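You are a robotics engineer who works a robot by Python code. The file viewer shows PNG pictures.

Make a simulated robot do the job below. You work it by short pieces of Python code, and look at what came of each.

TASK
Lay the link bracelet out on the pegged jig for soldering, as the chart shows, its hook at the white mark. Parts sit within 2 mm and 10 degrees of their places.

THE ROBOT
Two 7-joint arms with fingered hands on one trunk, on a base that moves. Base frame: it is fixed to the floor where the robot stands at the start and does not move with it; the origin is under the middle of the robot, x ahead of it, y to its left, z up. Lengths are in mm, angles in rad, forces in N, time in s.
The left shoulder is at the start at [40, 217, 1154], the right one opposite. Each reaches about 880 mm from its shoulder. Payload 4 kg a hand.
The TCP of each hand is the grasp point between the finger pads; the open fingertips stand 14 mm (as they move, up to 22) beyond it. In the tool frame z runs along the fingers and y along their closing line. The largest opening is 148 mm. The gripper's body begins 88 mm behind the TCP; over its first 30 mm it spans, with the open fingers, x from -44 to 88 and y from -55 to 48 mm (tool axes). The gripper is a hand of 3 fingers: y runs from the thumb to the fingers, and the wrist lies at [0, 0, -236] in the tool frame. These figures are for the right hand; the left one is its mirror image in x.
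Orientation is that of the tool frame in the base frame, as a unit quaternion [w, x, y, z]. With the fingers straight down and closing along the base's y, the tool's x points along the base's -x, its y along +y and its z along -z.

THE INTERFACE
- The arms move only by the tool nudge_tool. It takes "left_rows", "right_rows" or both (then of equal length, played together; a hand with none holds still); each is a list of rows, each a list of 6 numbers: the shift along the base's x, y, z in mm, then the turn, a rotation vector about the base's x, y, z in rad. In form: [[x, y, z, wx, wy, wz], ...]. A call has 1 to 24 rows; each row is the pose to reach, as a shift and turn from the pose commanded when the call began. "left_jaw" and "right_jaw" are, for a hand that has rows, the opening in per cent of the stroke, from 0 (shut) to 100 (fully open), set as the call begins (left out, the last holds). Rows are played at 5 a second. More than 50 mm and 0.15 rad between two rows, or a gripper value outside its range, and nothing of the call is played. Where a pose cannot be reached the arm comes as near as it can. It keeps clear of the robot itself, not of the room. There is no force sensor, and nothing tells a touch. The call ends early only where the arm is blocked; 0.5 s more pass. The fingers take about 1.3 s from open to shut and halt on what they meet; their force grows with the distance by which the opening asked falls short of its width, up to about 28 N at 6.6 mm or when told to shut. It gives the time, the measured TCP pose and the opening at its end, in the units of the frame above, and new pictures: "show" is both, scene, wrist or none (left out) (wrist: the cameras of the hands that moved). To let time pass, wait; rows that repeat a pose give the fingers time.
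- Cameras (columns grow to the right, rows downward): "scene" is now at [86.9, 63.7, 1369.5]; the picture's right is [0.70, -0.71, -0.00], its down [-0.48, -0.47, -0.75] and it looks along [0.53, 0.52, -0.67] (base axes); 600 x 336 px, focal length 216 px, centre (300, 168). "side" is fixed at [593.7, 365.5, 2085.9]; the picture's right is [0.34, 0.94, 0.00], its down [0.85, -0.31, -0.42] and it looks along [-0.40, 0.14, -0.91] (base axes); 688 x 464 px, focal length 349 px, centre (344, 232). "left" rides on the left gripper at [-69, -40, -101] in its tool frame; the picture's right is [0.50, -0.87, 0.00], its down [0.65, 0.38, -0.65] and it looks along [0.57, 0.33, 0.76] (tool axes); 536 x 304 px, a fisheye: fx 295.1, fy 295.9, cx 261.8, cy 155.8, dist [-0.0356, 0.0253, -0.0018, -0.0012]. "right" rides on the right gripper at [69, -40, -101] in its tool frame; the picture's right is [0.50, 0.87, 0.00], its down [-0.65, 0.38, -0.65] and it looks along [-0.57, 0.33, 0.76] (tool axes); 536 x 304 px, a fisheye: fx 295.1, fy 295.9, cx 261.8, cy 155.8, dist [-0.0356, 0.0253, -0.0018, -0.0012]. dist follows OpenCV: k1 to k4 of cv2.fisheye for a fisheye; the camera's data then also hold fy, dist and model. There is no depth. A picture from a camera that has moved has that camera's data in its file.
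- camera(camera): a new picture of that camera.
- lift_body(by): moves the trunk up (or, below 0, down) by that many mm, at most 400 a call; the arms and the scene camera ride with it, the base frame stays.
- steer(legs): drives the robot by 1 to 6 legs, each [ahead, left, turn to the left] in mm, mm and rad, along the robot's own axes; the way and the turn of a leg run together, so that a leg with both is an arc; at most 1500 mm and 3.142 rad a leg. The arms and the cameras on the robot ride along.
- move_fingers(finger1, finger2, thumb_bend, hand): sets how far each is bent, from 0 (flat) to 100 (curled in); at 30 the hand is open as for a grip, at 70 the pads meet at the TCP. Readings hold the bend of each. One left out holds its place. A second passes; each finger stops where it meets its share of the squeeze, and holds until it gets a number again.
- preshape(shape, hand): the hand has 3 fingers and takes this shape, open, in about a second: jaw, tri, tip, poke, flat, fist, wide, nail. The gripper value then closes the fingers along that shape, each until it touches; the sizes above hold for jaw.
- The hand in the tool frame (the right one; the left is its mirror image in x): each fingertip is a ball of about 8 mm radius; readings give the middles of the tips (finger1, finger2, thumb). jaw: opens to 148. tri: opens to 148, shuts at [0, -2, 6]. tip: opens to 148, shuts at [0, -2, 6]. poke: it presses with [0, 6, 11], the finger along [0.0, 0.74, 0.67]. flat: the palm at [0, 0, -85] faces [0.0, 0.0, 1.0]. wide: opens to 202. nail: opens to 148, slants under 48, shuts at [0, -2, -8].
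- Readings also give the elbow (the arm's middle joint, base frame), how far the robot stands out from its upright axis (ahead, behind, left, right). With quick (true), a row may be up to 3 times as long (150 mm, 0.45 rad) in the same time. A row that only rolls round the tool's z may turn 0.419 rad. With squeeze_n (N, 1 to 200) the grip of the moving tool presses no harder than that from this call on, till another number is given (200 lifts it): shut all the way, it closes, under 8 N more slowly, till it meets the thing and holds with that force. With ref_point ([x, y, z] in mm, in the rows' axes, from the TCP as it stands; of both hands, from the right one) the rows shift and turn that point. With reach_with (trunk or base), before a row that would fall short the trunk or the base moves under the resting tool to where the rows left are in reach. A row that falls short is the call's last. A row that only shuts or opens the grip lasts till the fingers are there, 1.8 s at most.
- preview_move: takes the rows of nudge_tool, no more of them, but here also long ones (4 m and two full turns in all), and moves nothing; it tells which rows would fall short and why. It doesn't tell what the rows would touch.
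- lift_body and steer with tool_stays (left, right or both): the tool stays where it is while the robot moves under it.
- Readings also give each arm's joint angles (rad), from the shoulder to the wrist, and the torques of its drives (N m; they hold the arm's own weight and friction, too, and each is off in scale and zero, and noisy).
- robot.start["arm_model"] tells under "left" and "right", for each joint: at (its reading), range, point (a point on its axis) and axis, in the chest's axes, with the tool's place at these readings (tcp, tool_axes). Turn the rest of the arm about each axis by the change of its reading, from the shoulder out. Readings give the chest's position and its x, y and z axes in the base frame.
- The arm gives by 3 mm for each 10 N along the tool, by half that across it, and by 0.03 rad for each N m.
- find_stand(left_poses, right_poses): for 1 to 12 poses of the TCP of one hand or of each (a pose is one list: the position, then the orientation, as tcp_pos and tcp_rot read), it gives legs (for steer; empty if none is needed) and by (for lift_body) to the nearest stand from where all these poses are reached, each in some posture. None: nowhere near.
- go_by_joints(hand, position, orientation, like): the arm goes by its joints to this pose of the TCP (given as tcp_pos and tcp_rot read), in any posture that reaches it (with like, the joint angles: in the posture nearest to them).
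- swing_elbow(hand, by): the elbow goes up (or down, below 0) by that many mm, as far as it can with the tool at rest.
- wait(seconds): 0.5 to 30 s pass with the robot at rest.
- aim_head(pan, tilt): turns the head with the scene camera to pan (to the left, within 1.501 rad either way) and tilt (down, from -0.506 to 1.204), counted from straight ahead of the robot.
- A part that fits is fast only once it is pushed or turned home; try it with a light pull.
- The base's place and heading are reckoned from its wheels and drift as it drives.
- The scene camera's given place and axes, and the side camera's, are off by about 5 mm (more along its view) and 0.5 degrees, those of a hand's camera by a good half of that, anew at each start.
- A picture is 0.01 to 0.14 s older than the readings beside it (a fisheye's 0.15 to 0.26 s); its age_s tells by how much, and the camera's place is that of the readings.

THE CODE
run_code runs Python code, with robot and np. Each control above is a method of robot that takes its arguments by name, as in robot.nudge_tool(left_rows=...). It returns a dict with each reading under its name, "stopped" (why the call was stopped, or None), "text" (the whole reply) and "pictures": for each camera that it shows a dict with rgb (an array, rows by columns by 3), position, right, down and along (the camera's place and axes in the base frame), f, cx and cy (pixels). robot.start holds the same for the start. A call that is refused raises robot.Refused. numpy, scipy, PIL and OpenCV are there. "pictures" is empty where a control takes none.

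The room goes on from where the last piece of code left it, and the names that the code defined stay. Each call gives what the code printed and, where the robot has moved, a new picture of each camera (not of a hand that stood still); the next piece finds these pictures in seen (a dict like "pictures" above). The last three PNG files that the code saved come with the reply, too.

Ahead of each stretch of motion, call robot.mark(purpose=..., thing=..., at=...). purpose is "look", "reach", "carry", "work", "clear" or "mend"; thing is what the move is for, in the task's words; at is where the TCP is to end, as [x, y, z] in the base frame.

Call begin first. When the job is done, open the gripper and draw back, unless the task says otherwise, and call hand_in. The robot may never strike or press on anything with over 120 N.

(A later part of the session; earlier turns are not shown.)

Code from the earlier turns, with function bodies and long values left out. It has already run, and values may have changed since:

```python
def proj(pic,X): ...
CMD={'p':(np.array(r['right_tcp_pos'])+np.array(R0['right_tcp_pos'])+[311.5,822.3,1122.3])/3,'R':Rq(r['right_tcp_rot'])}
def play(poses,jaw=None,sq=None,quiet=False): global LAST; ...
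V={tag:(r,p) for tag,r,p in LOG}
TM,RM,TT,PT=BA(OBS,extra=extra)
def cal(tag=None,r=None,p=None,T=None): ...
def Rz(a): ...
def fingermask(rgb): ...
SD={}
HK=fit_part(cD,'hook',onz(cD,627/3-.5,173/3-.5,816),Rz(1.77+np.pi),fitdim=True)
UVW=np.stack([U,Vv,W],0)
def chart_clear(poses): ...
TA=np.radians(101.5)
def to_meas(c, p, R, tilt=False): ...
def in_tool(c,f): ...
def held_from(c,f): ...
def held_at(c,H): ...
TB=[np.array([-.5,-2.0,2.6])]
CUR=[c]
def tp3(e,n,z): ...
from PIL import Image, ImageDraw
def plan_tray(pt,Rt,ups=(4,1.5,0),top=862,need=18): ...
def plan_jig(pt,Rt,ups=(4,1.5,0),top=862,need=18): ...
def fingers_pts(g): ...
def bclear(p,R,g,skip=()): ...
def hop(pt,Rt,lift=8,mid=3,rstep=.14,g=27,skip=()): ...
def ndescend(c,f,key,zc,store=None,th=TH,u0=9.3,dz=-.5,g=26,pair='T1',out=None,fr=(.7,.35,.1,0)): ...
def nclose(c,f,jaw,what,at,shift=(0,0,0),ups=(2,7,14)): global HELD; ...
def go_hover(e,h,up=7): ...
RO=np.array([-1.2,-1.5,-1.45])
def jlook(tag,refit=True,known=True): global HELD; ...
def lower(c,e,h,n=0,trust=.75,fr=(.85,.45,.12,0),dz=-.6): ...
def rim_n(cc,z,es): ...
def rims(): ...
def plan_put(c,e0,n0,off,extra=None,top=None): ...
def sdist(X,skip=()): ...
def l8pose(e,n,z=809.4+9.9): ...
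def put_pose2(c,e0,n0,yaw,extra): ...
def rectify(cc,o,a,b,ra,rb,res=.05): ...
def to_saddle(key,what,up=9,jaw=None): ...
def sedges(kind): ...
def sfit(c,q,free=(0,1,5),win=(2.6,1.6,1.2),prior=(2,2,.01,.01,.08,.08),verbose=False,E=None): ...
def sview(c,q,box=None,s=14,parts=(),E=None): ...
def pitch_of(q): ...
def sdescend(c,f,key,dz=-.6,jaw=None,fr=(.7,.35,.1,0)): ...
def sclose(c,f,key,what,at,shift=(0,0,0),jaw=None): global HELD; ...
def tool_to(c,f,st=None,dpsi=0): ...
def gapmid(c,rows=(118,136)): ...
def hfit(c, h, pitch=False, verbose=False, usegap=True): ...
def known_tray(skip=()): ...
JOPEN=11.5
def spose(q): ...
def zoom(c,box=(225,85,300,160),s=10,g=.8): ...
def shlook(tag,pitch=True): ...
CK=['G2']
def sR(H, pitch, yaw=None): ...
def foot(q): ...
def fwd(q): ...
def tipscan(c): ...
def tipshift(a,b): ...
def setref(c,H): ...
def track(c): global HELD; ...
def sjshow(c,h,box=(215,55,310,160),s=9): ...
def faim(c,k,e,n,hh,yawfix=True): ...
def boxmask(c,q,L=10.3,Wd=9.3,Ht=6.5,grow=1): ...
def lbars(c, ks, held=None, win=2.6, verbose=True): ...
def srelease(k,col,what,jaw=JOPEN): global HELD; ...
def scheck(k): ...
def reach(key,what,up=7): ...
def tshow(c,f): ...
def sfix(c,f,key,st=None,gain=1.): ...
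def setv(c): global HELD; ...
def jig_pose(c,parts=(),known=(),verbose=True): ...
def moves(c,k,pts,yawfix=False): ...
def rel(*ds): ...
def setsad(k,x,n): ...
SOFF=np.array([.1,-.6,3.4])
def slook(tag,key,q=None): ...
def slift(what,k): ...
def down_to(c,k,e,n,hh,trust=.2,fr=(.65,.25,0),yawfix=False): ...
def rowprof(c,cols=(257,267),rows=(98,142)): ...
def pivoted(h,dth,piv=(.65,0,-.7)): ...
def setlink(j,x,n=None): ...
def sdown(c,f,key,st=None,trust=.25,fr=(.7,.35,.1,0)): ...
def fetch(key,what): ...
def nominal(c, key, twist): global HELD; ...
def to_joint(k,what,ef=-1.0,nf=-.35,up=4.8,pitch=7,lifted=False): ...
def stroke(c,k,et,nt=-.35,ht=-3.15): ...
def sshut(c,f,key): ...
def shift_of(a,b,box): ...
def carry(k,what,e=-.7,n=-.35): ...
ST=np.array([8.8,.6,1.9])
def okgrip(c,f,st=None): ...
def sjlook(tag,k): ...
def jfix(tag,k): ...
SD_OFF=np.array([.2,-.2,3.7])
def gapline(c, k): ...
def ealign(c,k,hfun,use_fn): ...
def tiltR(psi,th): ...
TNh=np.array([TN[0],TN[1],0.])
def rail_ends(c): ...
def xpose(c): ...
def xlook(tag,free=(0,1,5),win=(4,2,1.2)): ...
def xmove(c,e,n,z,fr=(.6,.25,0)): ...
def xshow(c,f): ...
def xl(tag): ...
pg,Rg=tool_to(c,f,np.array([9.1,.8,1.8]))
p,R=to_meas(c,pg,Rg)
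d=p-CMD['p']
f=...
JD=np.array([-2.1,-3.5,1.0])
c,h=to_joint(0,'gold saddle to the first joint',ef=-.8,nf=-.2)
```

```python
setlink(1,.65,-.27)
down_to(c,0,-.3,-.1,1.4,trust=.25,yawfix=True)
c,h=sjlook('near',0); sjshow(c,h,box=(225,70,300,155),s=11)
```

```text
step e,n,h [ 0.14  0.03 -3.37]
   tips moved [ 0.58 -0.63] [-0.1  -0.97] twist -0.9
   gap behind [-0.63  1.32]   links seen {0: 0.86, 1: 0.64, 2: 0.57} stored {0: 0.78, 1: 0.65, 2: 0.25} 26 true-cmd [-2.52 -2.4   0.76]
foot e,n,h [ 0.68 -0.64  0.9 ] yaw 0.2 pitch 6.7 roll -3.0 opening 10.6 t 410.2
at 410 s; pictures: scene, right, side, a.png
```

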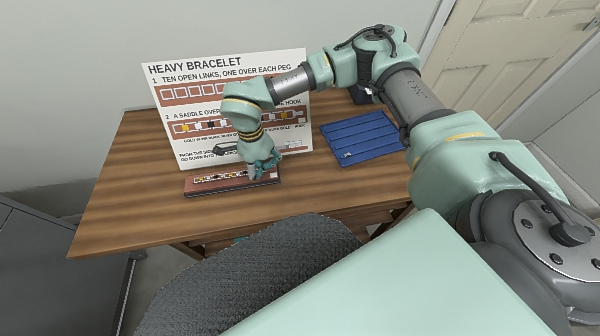

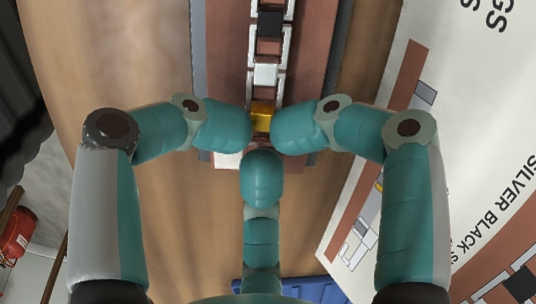

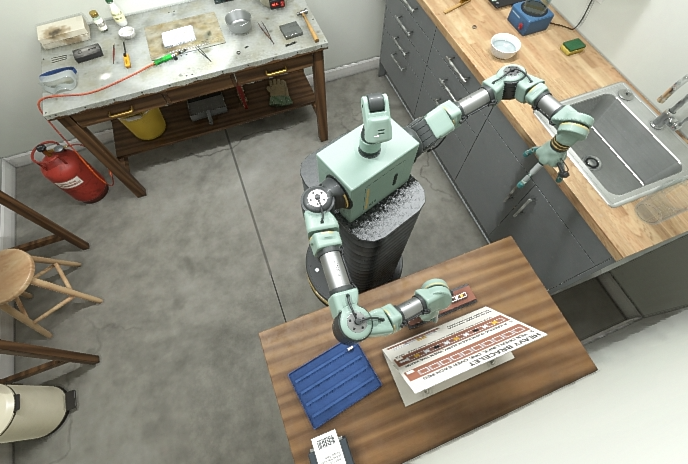

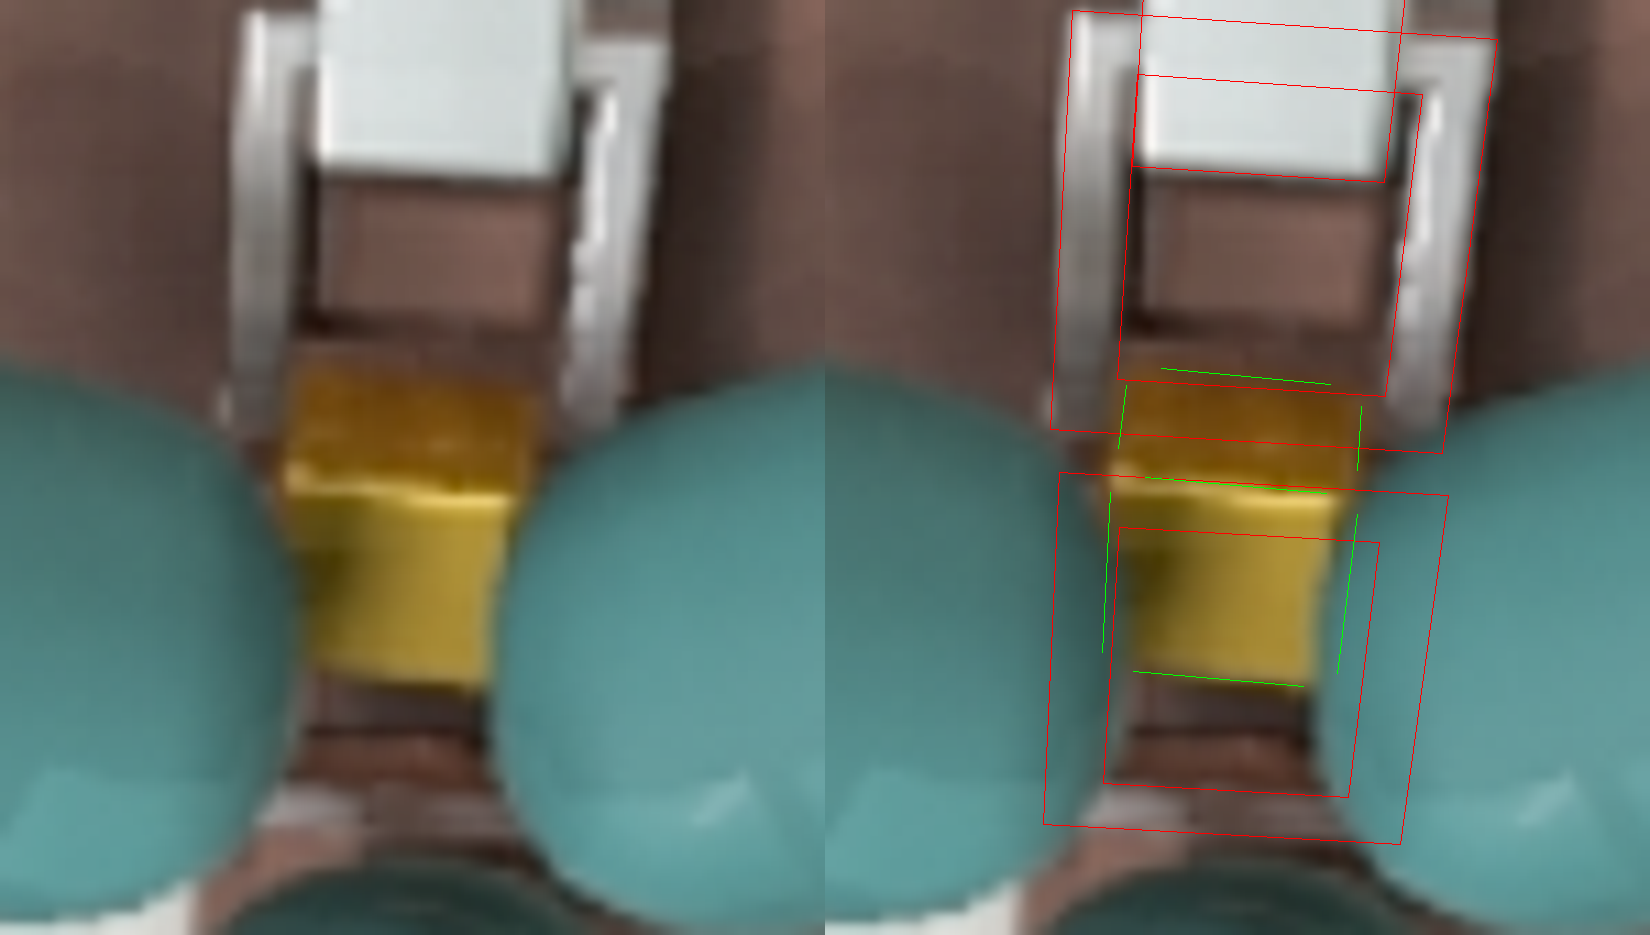

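```python
rel((-.1,.6,0),(-.1,.6,-1.4))
c,h=sjlook('in',0); sjshow(c,h,box=(225,70,300,155),s=11)
```

```text
tips moved [ 0.46 -0.57] [ 0.03 -0.91] twist -0.9
   gap behind [-0.48  1.35]   links seen {0: 0.98, 1: 0.78, 2: 0.09} stored {0: 0.78, 1: 0.65, 2: 0.25} 26 true-cmd [-2.87 -3.02  1.43]
foot e,n,h [-0.05 -0.42  0.19] yaw 0.1 pitch 6.7 roll -3.0 opening 10.6 t 410.7
at 411 s; pictures: scene, side, a.png
```

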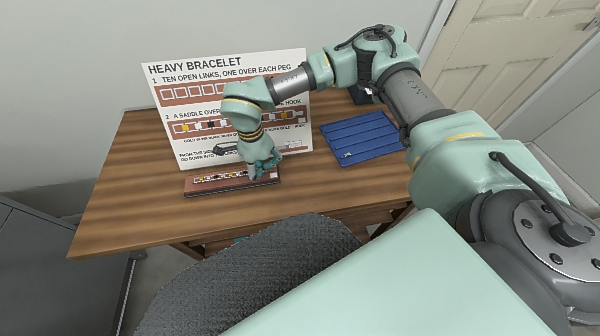

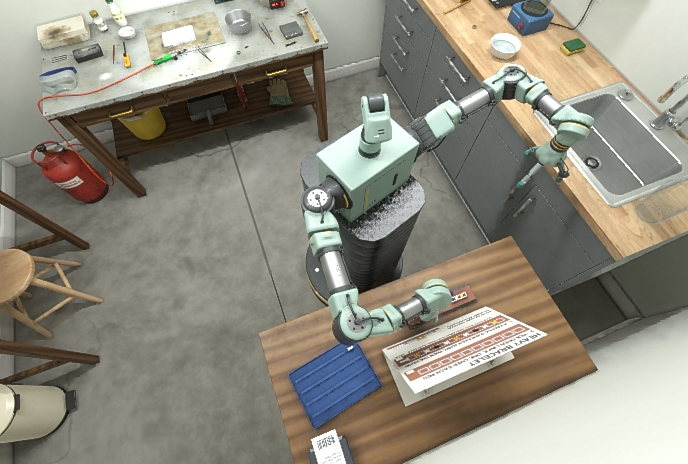

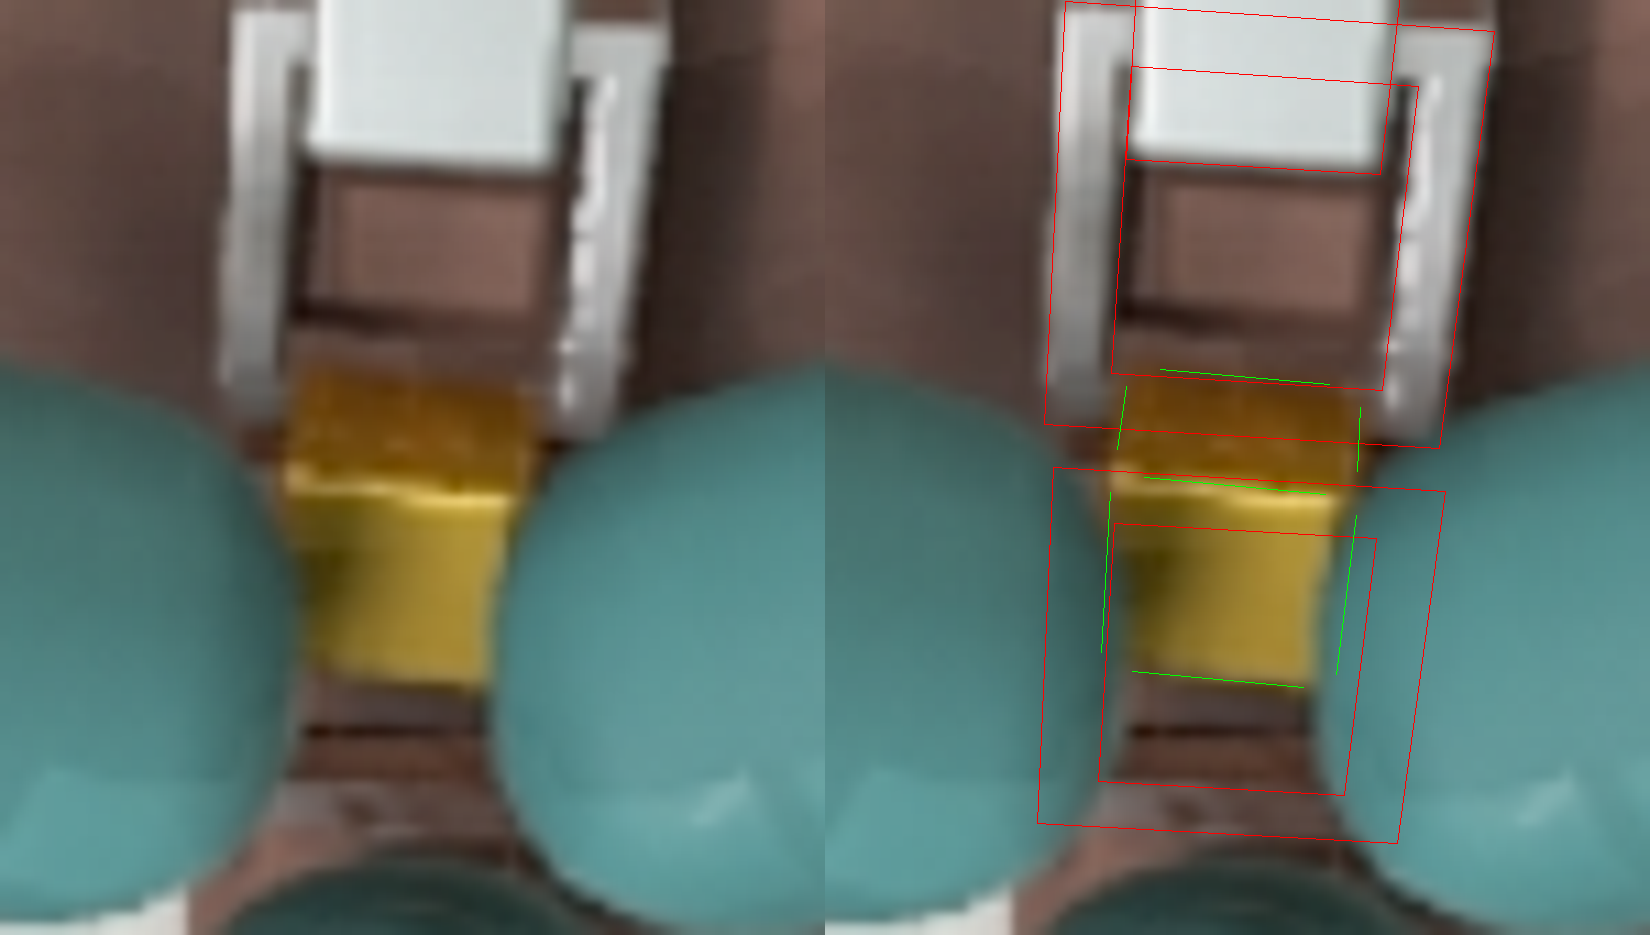

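```python
rel((0,.35,0),(.1,.35,-.7),(.7,.35,-.9),(.95,.3,-1.3),(.95,.3,-2.2),(.9,.3,-3.0))
c,h=sjlook('seat',0); sjshow(c,h,box=(225,70,300,155),s=11)
```

```text
tips moved [ 0.4  -0.53] [ 0.04 -0.79] twist -0.7
   gap behind [-0.5   1.35]   links seen {0: 0.44, 1: 0.72, 2: 0.62} stored {0: 0.78, 1: 0.65, 2: 0.25} 18 true-cmd [-2.93 -2.61  1.14]
foot e,n,h [ 1.23 -0.16 -3.08] yaw -0.1 pitch 6.6 roll -3.1 opening 10.6 t 412.2
at 412 s; pictures: scene, right, side, a.png
```

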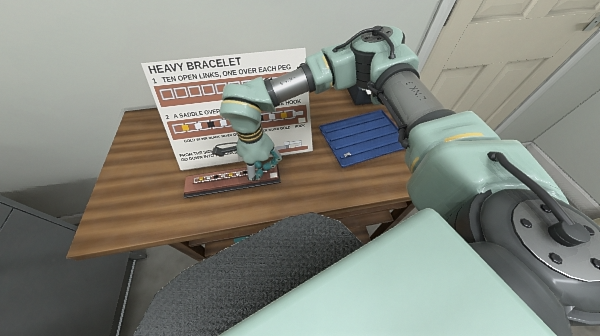

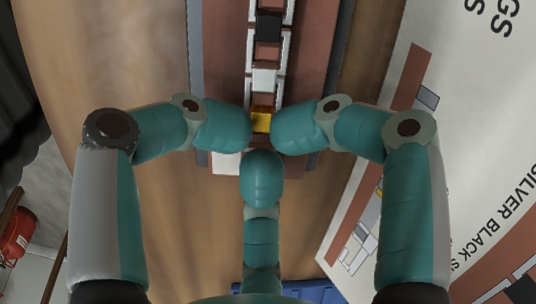

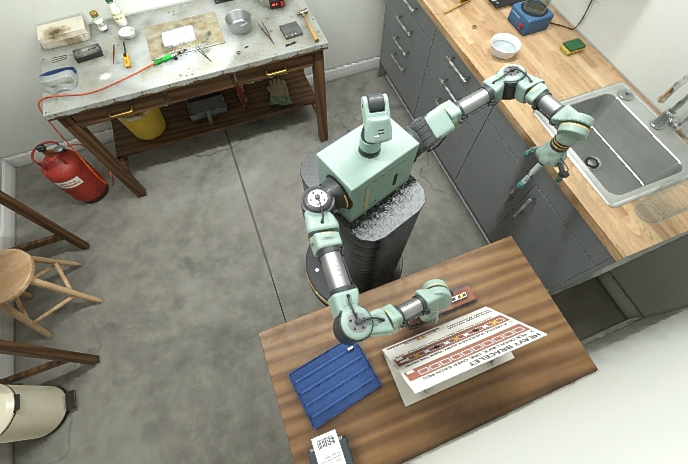

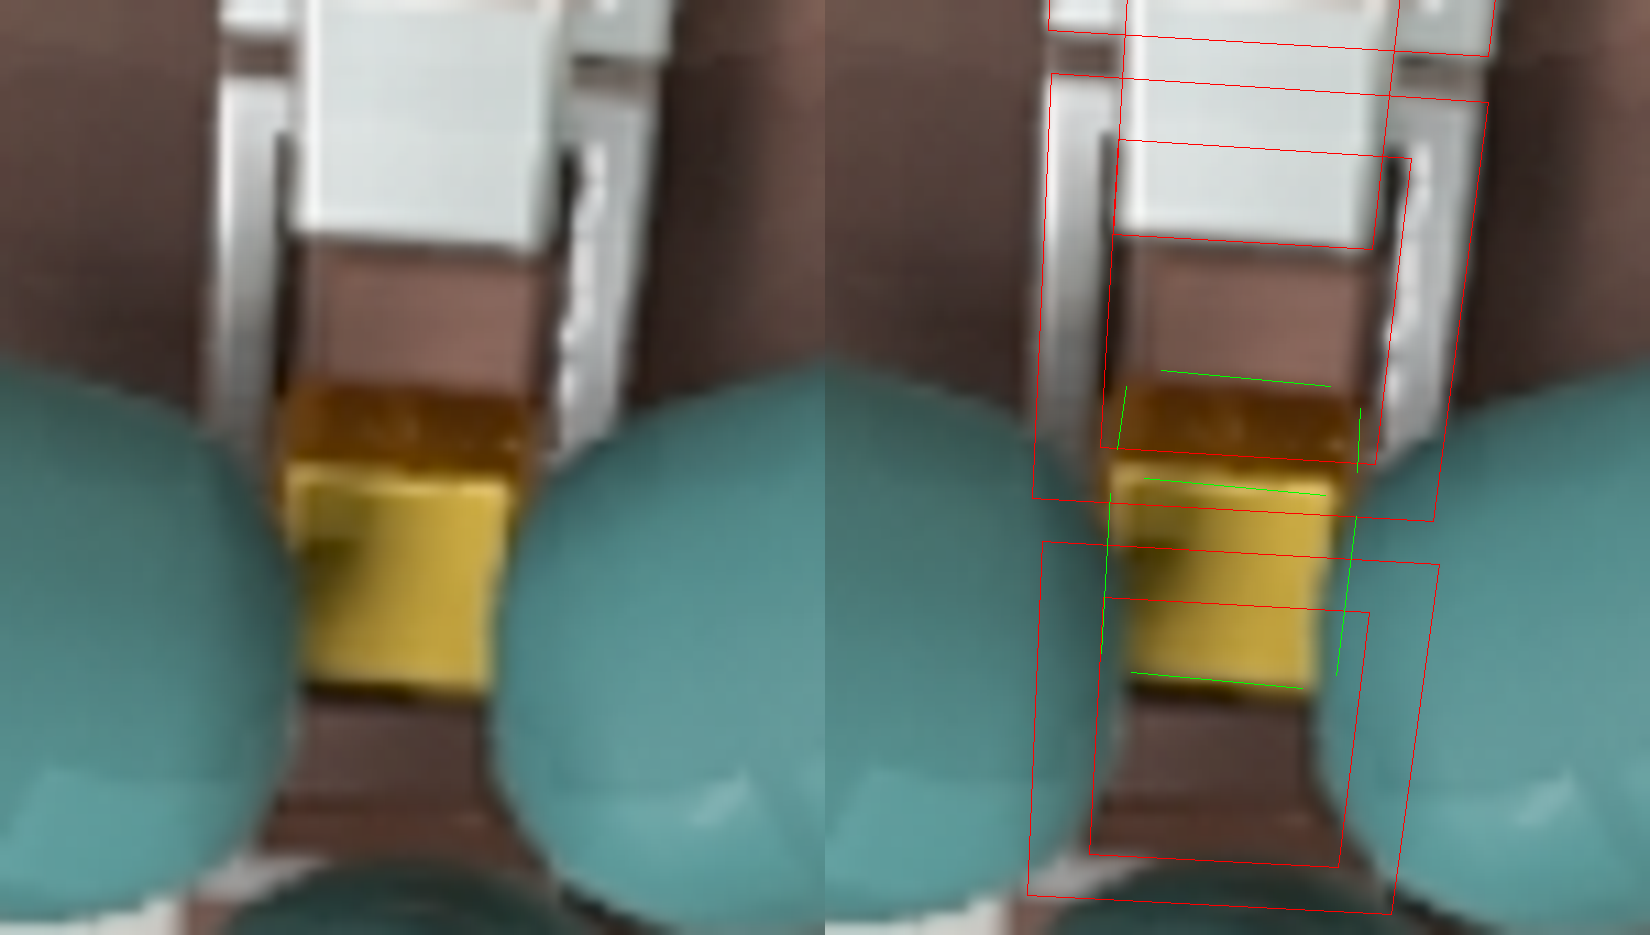

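```python
import inspect
c,g=srelease(0,'gold','gold saddle on the first joint')
```

```text
gap behind [-0.68  1.35]   links seen {0: 0.88, 1: 0.62, 2: 0.0} stored {0: 0.78, 1: 0.65, 2: 0.25} 23 true-cmd [-2.5  -2.24  0.73]
   edges {0: (7, -0.39), 1: (7, -0.23), 2: (7, 0.73), 3: (6, 0.2), 4: (7, -0.13)}
saddle 0 at [ 0.74 -0.08  8.  ] yaw 0.4 rms 0.46
at 413 s; pictures: scene, right, side, a.png
```

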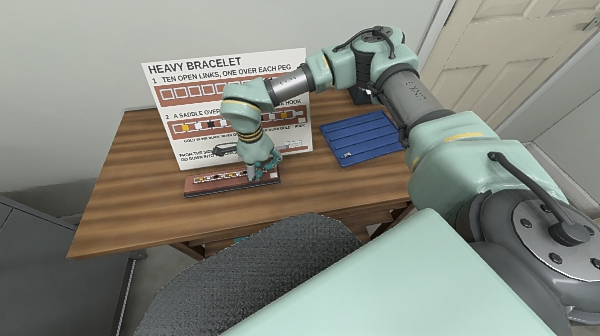

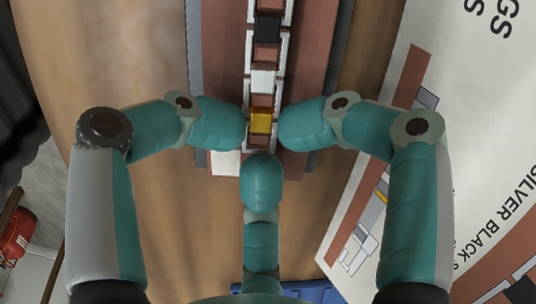

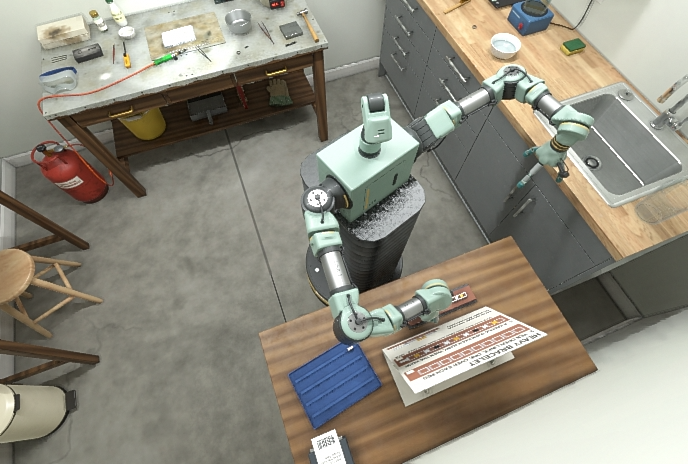

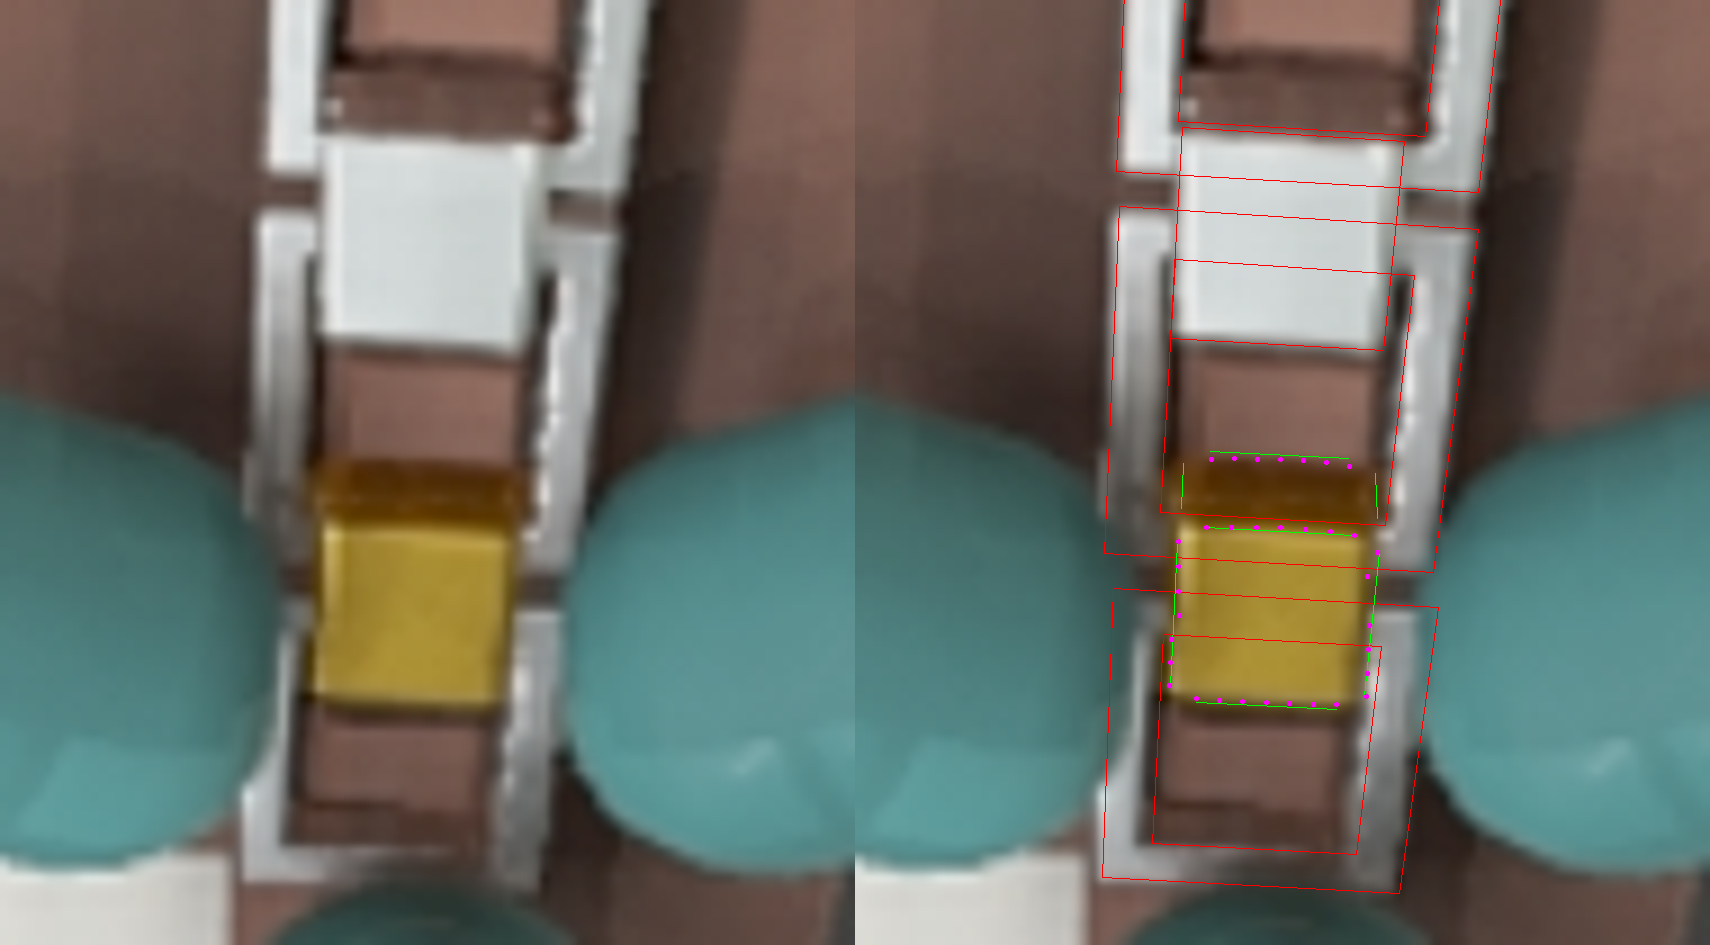

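```python
setlink(0,0.85,0.12); setlink(1,0.63,-0.27); setsad(0,0.74,-0.08)
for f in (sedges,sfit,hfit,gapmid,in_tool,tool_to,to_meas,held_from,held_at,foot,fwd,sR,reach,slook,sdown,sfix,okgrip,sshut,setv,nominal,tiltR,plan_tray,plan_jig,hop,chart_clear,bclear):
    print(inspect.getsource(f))
```

```text
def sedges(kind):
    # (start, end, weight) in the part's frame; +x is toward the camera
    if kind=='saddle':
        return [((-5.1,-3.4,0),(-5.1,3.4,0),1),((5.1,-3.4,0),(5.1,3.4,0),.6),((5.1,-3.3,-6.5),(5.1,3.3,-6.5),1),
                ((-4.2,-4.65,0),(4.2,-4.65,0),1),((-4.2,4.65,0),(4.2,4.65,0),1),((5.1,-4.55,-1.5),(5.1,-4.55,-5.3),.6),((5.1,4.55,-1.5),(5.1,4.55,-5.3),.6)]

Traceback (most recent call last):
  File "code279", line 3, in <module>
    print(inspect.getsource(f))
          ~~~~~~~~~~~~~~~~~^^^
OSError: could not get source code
at 413 s; pictures: none, as the robot has not moved
```

```python
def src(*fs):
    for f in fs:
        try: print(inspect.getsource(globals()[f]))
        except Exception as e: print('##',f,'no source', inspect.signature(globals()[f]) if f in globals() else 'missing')
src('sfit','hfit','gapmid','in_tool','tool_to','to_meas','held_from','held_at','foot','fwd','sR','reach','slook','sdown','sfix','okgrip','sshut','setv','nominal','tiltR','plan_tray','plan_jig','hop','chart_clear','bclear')
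```

```text
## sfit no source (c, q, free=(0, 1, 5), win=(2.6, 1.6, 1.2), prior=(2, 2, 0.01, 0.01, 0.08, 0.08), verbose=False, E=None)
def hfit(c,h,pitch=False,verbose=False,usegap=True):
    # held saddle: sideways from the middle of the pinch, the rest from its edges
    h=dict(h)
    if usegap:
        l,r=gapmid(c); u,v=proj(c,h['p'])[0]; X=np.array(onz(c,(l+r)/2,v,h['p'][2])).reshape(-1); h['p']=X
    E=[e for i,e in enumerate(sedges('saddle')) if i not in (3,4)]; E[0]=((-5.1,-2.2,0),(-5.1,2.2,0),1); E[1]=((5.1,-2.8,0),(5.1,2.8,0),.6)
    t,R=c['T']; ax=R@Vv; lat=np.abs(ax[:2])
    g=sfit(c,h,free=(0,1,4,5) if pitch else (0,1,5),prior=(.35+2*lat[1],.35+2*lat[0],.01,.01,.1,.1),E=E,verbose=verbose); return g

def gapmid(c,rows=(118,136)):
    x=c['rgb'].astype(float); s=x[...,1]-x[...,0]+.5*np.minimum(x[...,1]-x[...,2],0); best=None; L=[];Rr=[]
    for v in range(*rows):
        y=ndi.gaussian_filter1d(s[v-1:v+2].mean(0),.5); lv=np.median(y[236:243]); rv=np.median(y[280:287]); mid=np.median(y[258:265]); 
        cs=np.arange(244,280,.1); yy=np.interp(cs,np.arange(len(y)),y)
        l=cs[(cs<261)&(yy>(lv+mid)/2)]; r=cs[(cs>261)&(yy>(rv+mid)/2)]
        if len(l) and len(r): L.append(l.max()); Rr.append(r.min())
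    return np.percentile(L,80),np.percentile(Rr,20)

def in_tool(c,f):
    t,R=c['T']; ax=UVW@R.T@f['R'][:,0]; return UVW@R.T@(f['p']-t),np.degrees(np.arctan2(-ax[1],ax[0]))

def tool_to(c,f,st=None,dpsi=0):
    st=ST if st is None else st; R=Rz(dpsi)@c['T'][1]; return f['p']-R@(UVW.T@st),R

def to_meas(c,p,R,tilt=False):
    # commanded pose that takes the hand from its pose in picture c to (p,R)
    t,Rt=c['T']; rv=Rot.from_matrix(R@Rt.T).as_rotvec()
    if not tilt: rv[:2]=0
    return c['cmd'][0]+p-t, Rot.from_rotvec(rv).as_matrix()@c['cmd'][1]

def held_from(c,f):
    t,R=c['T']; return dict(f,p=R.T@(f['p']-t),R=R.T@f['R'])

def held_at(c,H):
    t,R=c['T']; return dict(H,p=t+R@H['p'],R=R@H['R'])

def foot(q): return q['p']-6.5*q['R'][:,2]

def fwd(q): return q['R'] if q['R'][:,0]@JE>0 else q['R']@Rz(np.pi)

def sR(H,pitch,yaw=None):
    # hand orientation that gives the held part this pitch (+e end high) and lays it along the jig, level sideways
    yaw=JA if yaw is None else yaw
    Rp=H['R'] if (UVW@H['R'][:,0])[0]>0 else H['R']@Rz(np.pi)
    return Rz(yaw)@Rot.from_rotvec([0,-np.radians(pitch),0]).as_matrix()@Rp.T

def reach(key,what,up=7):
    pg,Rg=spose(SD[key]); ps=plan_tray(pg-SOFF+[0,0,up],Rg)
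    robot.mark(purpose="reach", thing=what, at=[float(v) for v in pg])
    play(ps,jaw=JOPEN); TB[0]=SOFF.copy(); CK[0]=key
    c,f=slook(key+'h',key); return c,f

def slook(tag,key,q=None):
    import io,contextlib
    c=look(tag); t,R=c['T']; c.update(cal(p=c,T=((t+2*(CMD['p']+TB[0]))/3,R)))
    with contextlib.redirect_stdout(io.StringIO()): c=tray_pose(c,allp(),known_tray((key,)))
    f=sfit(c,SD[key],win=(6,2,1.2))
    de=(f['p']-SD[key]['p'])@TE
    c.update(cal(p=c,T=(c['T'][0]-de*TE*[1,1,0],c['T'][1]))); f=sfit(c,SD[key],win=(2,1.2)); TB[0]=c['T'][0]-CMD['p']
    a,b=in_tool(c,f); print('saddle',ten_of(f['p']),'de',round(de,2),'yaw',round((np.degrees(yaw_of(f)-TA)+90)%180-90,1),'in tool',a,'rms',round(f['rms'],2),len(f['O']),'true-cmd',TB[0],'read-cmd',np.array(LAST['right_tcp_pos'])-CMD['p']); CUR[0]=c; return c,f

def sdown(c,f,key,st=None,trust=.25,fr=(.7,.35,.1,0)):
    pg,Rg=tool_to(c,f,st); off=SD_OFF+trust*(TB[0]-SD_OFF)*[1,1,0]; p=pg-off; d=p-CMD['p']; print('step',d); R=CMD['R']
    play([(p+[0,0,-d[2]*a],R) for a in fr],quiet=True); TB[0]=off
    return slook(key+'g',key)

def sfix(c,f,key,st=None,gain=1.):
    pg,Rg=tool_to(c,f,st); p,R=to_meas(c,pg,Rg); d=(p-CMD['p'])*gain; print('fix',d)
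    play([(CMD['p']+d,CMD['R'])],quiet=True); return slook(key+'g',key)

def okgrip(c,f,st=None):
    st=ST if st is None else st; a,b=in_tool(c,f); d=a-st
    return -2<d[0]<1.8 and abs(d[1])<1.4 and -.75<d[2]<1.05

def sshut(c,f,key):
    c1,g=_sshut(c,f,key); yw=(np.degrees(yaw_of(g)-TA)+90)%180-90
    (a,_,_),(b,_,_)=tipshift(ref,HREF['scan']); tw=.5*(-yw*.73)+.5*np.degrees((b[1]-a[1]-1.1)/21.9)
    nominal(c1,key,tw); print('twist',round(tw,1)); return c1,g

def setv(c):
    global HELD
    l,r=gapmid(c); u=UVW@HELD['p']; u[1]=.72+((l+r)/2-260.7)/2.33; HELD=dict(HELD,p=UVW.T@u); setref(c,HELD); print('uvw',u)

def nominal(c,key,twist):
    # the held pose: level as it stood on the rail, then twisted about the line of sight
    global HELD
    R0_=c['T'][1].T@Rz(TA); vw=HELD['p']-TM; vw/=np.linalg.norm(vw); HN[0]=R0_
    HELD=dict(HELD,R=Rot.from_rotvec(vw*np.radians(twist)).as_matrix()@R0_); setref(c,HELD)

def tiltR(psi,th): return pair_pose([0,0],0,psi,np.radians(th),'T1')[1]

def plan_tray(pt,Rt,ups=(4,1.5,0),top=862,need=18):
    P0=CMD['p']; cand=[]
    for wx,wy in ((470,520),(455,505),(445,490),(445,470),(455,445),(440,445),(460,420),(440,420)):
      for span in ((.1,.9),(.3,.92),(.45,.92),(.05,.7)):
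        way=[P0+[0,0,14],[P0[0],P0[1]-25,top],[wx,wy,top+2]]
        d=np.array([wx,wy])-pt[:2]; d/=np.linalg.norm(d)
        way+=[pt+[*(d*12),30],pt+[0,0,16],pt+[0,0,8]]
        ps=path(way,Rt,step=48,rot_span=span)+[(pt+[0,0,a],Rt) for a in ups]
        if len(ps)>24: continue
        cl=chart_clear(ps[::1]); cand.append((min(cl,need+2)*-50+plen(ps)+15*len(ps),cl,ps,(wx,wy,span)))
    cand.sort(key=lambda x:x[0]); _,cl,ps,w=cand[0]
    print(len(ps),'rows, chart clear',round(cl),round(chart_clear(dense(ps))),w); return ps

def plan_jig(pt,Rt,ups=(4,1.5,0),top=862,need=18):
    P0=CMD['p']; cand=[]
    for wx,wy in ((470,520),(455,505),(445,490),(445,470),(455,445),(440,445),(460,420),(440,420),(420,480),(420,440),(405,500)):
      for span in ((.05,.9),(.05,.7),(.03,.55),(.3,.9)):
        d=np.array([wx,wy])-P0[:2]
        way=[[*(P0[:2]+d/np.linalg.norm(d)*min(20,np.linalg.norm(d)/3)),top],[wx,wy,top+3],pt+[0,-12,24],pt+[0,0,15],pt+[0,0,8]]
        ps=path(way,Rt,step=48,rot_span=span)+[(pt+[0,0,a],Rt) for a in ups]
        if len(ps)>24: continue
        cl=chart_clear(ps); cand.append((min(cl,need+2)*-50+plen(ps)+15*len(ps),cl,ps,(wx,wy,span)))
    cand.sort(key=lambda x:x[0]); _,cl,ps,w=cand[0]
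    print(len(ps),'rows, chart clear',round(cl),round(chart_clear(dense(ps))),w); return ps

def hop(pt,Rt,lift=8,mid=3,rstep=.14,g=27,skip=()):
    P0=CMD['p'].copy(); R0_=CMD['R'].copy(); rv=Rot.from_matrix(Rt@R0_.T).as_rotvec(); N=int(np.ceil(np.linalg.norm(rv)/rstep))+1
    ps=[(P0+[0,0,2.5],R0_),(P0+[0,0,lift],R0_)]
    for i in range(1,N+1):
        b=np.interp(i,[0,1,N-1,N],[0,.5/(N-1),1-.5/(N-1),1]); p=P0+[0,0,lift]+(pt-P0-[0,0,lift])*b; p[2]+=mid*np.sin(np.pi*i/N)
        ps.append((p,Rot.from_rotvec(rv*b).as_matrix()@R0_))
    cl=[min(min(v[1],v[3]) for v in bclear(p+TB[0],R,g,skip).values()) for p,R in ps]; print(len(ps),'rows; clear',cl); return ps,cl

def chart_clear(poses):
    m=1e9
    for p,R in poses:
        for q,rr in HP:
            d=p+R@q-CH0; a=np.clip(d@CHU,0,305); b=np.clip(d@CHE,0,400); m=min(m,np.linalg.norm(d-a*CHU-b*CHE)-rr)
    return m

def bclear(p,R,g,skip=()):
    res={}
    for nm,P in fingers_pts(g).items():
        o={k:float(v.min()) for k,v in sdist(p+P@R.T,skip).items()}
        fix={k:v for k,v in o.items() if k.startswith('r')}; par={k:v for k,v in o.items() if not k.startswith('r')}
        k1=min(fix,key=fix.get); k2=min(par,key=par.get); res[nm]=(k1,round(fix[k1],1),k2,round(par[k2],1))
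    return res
at 413 s; pictures: none, as the robot has not moved
```

```python
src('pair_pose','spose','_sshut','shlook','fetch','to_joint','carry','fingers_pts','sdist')
print(ST,SOFF,SD_OFF,JD,UVW,TM,RO)
cands=[]
for tag in V:
    try:
        c=cal(tag)
    except Exception as e: continue
    d=HK['p']-c['position']; 
    if d@c['along']<0: continue
    uv=proj(c,HK['p'])[0]
    if 15<uv[0]<520 and 15<uv[1]<290:
        fm=fingermask(c['rgb']); u,v=uv.astype(int)
        cands.append((round(np.linalg.norm(d)),tag,uv.round(),round(fm[v-15:v+15,u-15:u+15].mean(),2),np.round(d/np.linalg.norm(d),2)))
for x in sorted(cands,key=lambda x:x[0])[:50]: print(x)
```

```text
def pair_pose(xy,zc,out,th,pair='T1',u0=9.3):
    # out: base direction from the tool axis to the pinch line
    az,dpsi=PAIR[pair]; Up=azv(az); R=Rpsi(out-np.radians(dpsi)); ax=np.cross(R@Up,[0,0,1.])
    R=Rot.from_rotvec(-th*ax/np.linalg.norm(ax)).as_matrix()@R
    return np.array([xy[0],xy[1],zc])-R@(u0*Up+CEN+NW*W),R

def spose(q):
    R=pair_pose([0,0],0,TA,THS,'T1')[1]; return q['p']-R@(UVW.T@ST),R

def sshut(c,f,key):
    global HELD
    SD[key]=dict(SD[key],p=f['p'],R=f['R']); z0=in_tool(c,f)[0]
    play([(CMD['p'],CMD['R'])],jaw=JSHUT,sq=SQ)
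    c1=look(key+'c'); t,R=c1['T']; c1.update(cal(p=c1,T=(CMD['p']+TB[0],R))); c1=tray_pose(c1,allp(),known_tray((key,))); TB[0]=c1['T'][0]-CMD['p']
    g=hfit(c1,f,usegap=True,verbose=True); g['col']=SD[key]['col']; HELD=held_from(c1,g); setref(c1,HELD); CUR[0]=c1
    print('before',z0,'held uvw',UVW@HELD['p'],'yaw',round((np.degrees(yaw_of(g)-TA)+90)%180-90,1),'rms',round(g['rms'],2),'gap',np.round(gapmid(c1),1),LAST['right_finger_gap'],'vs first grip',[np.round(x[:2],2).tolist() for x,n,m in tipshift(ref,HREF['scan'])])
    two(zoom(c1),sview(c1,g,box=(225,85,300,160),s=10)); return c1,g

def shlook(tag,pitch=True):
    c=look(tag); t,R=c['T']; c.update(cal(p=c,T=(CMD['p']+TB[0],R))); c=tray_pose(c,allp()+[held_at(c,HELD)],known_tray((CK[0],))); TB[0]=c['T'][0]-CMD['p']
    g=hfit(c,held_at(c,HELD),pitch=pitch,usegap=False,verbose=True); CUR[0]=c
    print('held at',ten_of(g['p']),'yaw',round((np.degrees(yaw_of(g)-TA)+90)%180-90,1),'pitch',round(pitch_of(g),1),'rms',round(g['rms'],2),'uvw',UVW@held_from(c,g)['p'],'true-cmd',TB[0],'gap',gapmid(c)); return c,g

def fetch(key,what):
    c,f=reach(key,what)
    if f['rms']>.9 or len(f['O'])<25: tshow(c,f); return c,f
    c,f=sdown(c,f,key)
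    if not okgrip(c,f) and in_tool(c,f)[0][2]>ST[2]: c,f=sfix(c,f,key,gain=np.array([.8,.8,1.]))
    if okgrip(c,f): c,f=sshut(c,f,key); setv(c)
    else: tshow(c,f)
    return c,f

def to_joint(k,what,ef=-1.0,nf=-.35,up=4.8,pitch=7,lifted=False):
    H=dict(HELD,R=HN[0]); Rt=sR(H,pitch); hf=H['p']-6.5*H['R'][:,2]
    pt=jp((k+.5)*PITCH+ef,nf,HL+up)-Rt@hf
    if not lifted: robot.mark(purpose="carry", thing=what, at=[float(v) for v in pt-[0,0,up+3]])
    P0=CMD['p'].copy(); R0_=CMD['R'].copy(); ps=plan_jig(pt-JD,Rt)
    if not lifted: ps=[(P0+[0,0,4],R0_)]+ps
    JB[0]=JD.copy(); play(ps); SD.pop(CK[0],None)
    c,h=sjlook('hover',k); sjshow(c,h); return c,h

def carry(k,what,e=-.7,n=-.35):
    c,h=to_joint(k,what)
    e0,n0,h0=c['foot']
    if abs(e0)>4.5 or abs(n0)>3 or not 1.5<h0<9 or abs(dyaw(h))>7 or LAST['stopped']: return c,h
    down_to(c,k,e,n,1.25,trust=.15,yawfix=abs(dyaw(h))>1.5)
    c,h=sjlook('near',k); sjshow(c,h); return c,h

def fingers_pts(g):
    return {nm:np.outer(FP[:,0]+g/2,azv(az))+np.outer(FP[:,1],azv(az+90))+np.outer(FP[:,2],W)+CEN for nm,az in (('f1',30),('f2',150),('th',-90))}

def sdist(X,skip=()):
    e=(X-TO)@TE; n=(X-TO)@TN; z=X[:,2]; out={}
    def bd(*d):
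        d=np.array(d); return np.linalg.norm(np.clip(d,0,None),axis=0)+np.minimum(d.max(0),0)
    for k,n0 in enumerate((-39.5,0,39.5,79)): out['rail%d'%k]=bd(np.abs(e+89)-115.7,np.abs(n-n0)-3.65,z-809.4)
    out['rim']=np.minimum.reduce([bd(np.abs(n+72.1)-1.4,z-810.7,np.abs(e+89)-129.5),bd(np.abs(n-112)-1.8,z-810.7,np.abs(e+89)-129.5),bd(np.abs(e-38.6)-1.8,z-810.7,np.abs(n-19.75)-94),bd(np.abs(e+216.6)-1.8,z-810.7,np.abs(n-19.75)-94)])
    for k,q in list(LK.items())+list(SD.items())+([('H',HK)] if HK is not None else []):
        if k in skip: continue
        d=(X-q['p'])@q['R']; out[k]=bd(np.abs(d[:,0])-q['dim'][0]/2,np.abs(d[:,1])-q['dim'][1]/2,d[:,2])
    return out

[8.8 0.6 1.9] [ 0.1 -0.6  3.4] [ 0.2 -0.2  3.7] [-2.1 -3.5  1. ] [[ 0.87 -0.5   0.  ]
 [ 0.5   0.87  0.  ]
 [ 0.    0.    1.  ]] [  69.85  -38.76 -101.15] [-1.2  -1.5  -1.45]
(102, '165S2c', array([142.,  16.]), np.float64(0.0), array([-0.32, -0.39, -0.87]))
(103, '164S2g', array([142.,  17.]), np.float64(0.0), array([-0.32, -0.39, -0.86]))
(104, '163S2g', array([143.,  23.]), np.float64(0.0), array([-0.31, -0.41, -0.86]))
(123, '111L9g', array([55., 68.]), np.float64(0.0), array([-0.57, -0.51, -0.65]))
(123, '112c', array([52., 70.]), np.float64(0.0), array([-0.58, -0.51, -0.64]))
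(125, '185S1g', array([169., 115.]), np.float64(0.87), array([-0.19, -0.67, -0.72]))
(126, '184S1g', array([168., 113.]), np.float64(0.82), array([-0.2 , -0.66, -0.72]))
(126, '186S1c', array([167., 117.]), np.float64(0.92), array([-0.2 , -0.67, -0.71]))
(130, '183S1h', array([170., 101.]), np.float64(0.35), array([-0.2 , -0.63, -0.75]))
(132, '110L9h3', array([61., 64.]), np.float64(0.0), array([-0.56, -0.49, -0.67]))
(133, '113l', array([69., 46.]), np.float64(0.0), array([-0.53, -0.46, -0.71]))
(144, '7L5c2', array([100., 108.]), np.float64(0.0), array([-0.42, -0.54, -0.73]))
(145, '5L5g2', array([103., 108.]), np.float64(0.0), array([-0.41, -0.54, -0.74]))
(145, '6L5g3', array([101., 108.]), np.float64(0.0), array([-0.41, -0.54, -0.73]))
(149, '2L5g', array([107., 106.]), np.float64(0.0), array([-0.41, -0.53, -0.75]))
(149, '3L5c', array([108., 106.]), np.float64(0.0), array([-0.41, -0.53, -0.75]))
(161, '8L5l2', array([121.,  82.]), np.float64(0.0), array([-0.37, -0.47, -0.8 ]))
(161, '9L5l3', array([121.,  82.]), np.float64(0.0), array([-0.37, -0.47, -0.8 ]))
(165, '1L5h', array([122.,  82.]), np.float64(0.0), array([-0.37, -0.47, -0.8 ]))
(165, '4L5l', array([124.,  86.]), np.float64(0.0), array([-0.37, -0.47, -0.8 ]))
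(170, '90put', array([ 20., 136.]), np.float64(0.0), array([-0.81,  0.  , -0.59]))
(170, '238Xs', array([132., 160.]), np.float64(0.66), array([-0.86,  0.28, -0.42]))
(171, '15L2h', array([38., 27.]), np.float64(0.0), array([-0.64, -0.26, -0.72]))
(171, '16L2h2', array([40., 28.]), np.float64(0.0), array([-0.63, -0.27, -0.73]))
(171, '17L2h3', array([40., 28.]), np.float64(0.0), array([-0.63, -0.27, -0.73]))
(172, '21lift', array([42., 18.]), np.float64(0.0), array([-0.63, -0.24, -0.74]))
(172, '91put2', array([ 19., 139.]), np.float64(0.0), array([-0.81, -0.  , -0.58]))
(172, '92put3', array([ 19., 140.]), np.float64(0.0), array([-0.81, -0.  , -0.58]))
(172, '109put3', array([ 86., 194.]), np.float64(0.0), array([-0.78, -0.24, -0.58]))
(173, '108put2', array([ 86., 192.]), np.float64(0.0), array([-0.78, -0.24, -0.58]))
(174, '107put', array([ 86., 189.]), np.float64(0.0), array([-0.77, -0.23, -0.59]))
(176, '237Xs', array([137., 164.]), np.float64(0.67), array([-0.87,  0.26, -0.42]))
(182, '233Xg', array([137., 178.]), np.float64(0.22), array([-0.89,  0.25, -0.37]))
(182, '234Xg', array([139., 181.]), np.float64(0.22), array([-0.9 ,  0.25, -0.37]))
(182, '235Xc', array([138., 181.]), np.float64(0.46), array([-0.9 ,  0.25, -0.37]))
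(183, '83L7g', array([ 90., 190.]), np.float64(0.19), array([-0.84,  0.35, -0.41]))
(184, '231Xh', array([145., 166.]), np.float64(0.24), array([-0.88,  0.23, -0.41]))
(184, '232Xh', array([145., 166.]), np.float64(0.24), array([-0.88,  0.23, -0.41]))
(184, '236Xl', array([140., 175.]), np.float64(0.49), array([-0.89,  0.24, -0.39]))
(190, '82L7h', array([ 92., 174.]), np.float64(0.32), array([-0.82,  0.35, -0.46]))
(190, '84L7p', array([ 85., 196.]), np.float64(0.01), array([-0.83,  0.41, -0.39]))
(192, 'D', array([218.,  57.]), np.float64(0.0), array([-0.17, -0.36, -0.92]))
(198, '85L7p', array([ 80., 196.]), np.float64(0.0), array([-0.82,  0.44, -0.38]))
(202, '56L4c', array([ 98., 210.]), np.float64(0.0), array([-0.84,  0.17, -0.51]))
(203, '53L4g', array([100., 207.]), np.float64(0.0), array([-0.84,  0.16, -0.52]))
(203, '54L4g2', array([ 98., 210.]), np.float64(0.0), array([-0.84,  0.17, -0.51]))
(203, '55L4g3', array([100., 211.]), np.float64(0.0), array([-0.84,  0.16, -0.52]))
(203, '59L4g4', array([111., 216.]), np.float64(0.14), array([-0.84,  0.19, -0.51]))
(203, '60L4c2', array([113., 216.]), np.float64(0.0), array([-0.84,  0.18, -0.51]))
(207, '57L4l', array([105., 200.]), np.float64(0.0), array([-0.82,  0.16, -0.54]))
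at 413 s; pictures: none, as the robot has not moved
```

```python
ims=[]
for tag in ('164S2g','163S2g','111L9g','5L5g2','109put3','92put3','83L7g','60L4c2'):
    c=cal(tag); u,v=proj(c,HK['p']-[0,0,3])[0].astype(int); d=np.linalg.norm(HK['p']-c['position']); r=int(40*102/d)+4
    im=Image.fromarray(c['rgb']).crop((u-r,v-r,u+r,v+r)).resize((450,450),Image.BICUBIC); ImageDraw.Draw(im).text((4,4),tag,fill=(255,255,0)); ims.append(np.array(im))
Image.fromarray(np.vstack([np.hstack(ims[:4]),np.hstack(ims[4:])])).save('a.png')
c=CUR[0]; Image.fromarray(c['rgb']).crop((300,20,480,300)).resize((900,1400),Image.BICUBIC).rotate(0).save('b.png')
```

```text
at 413 s; pictures: a.png, b.png
```

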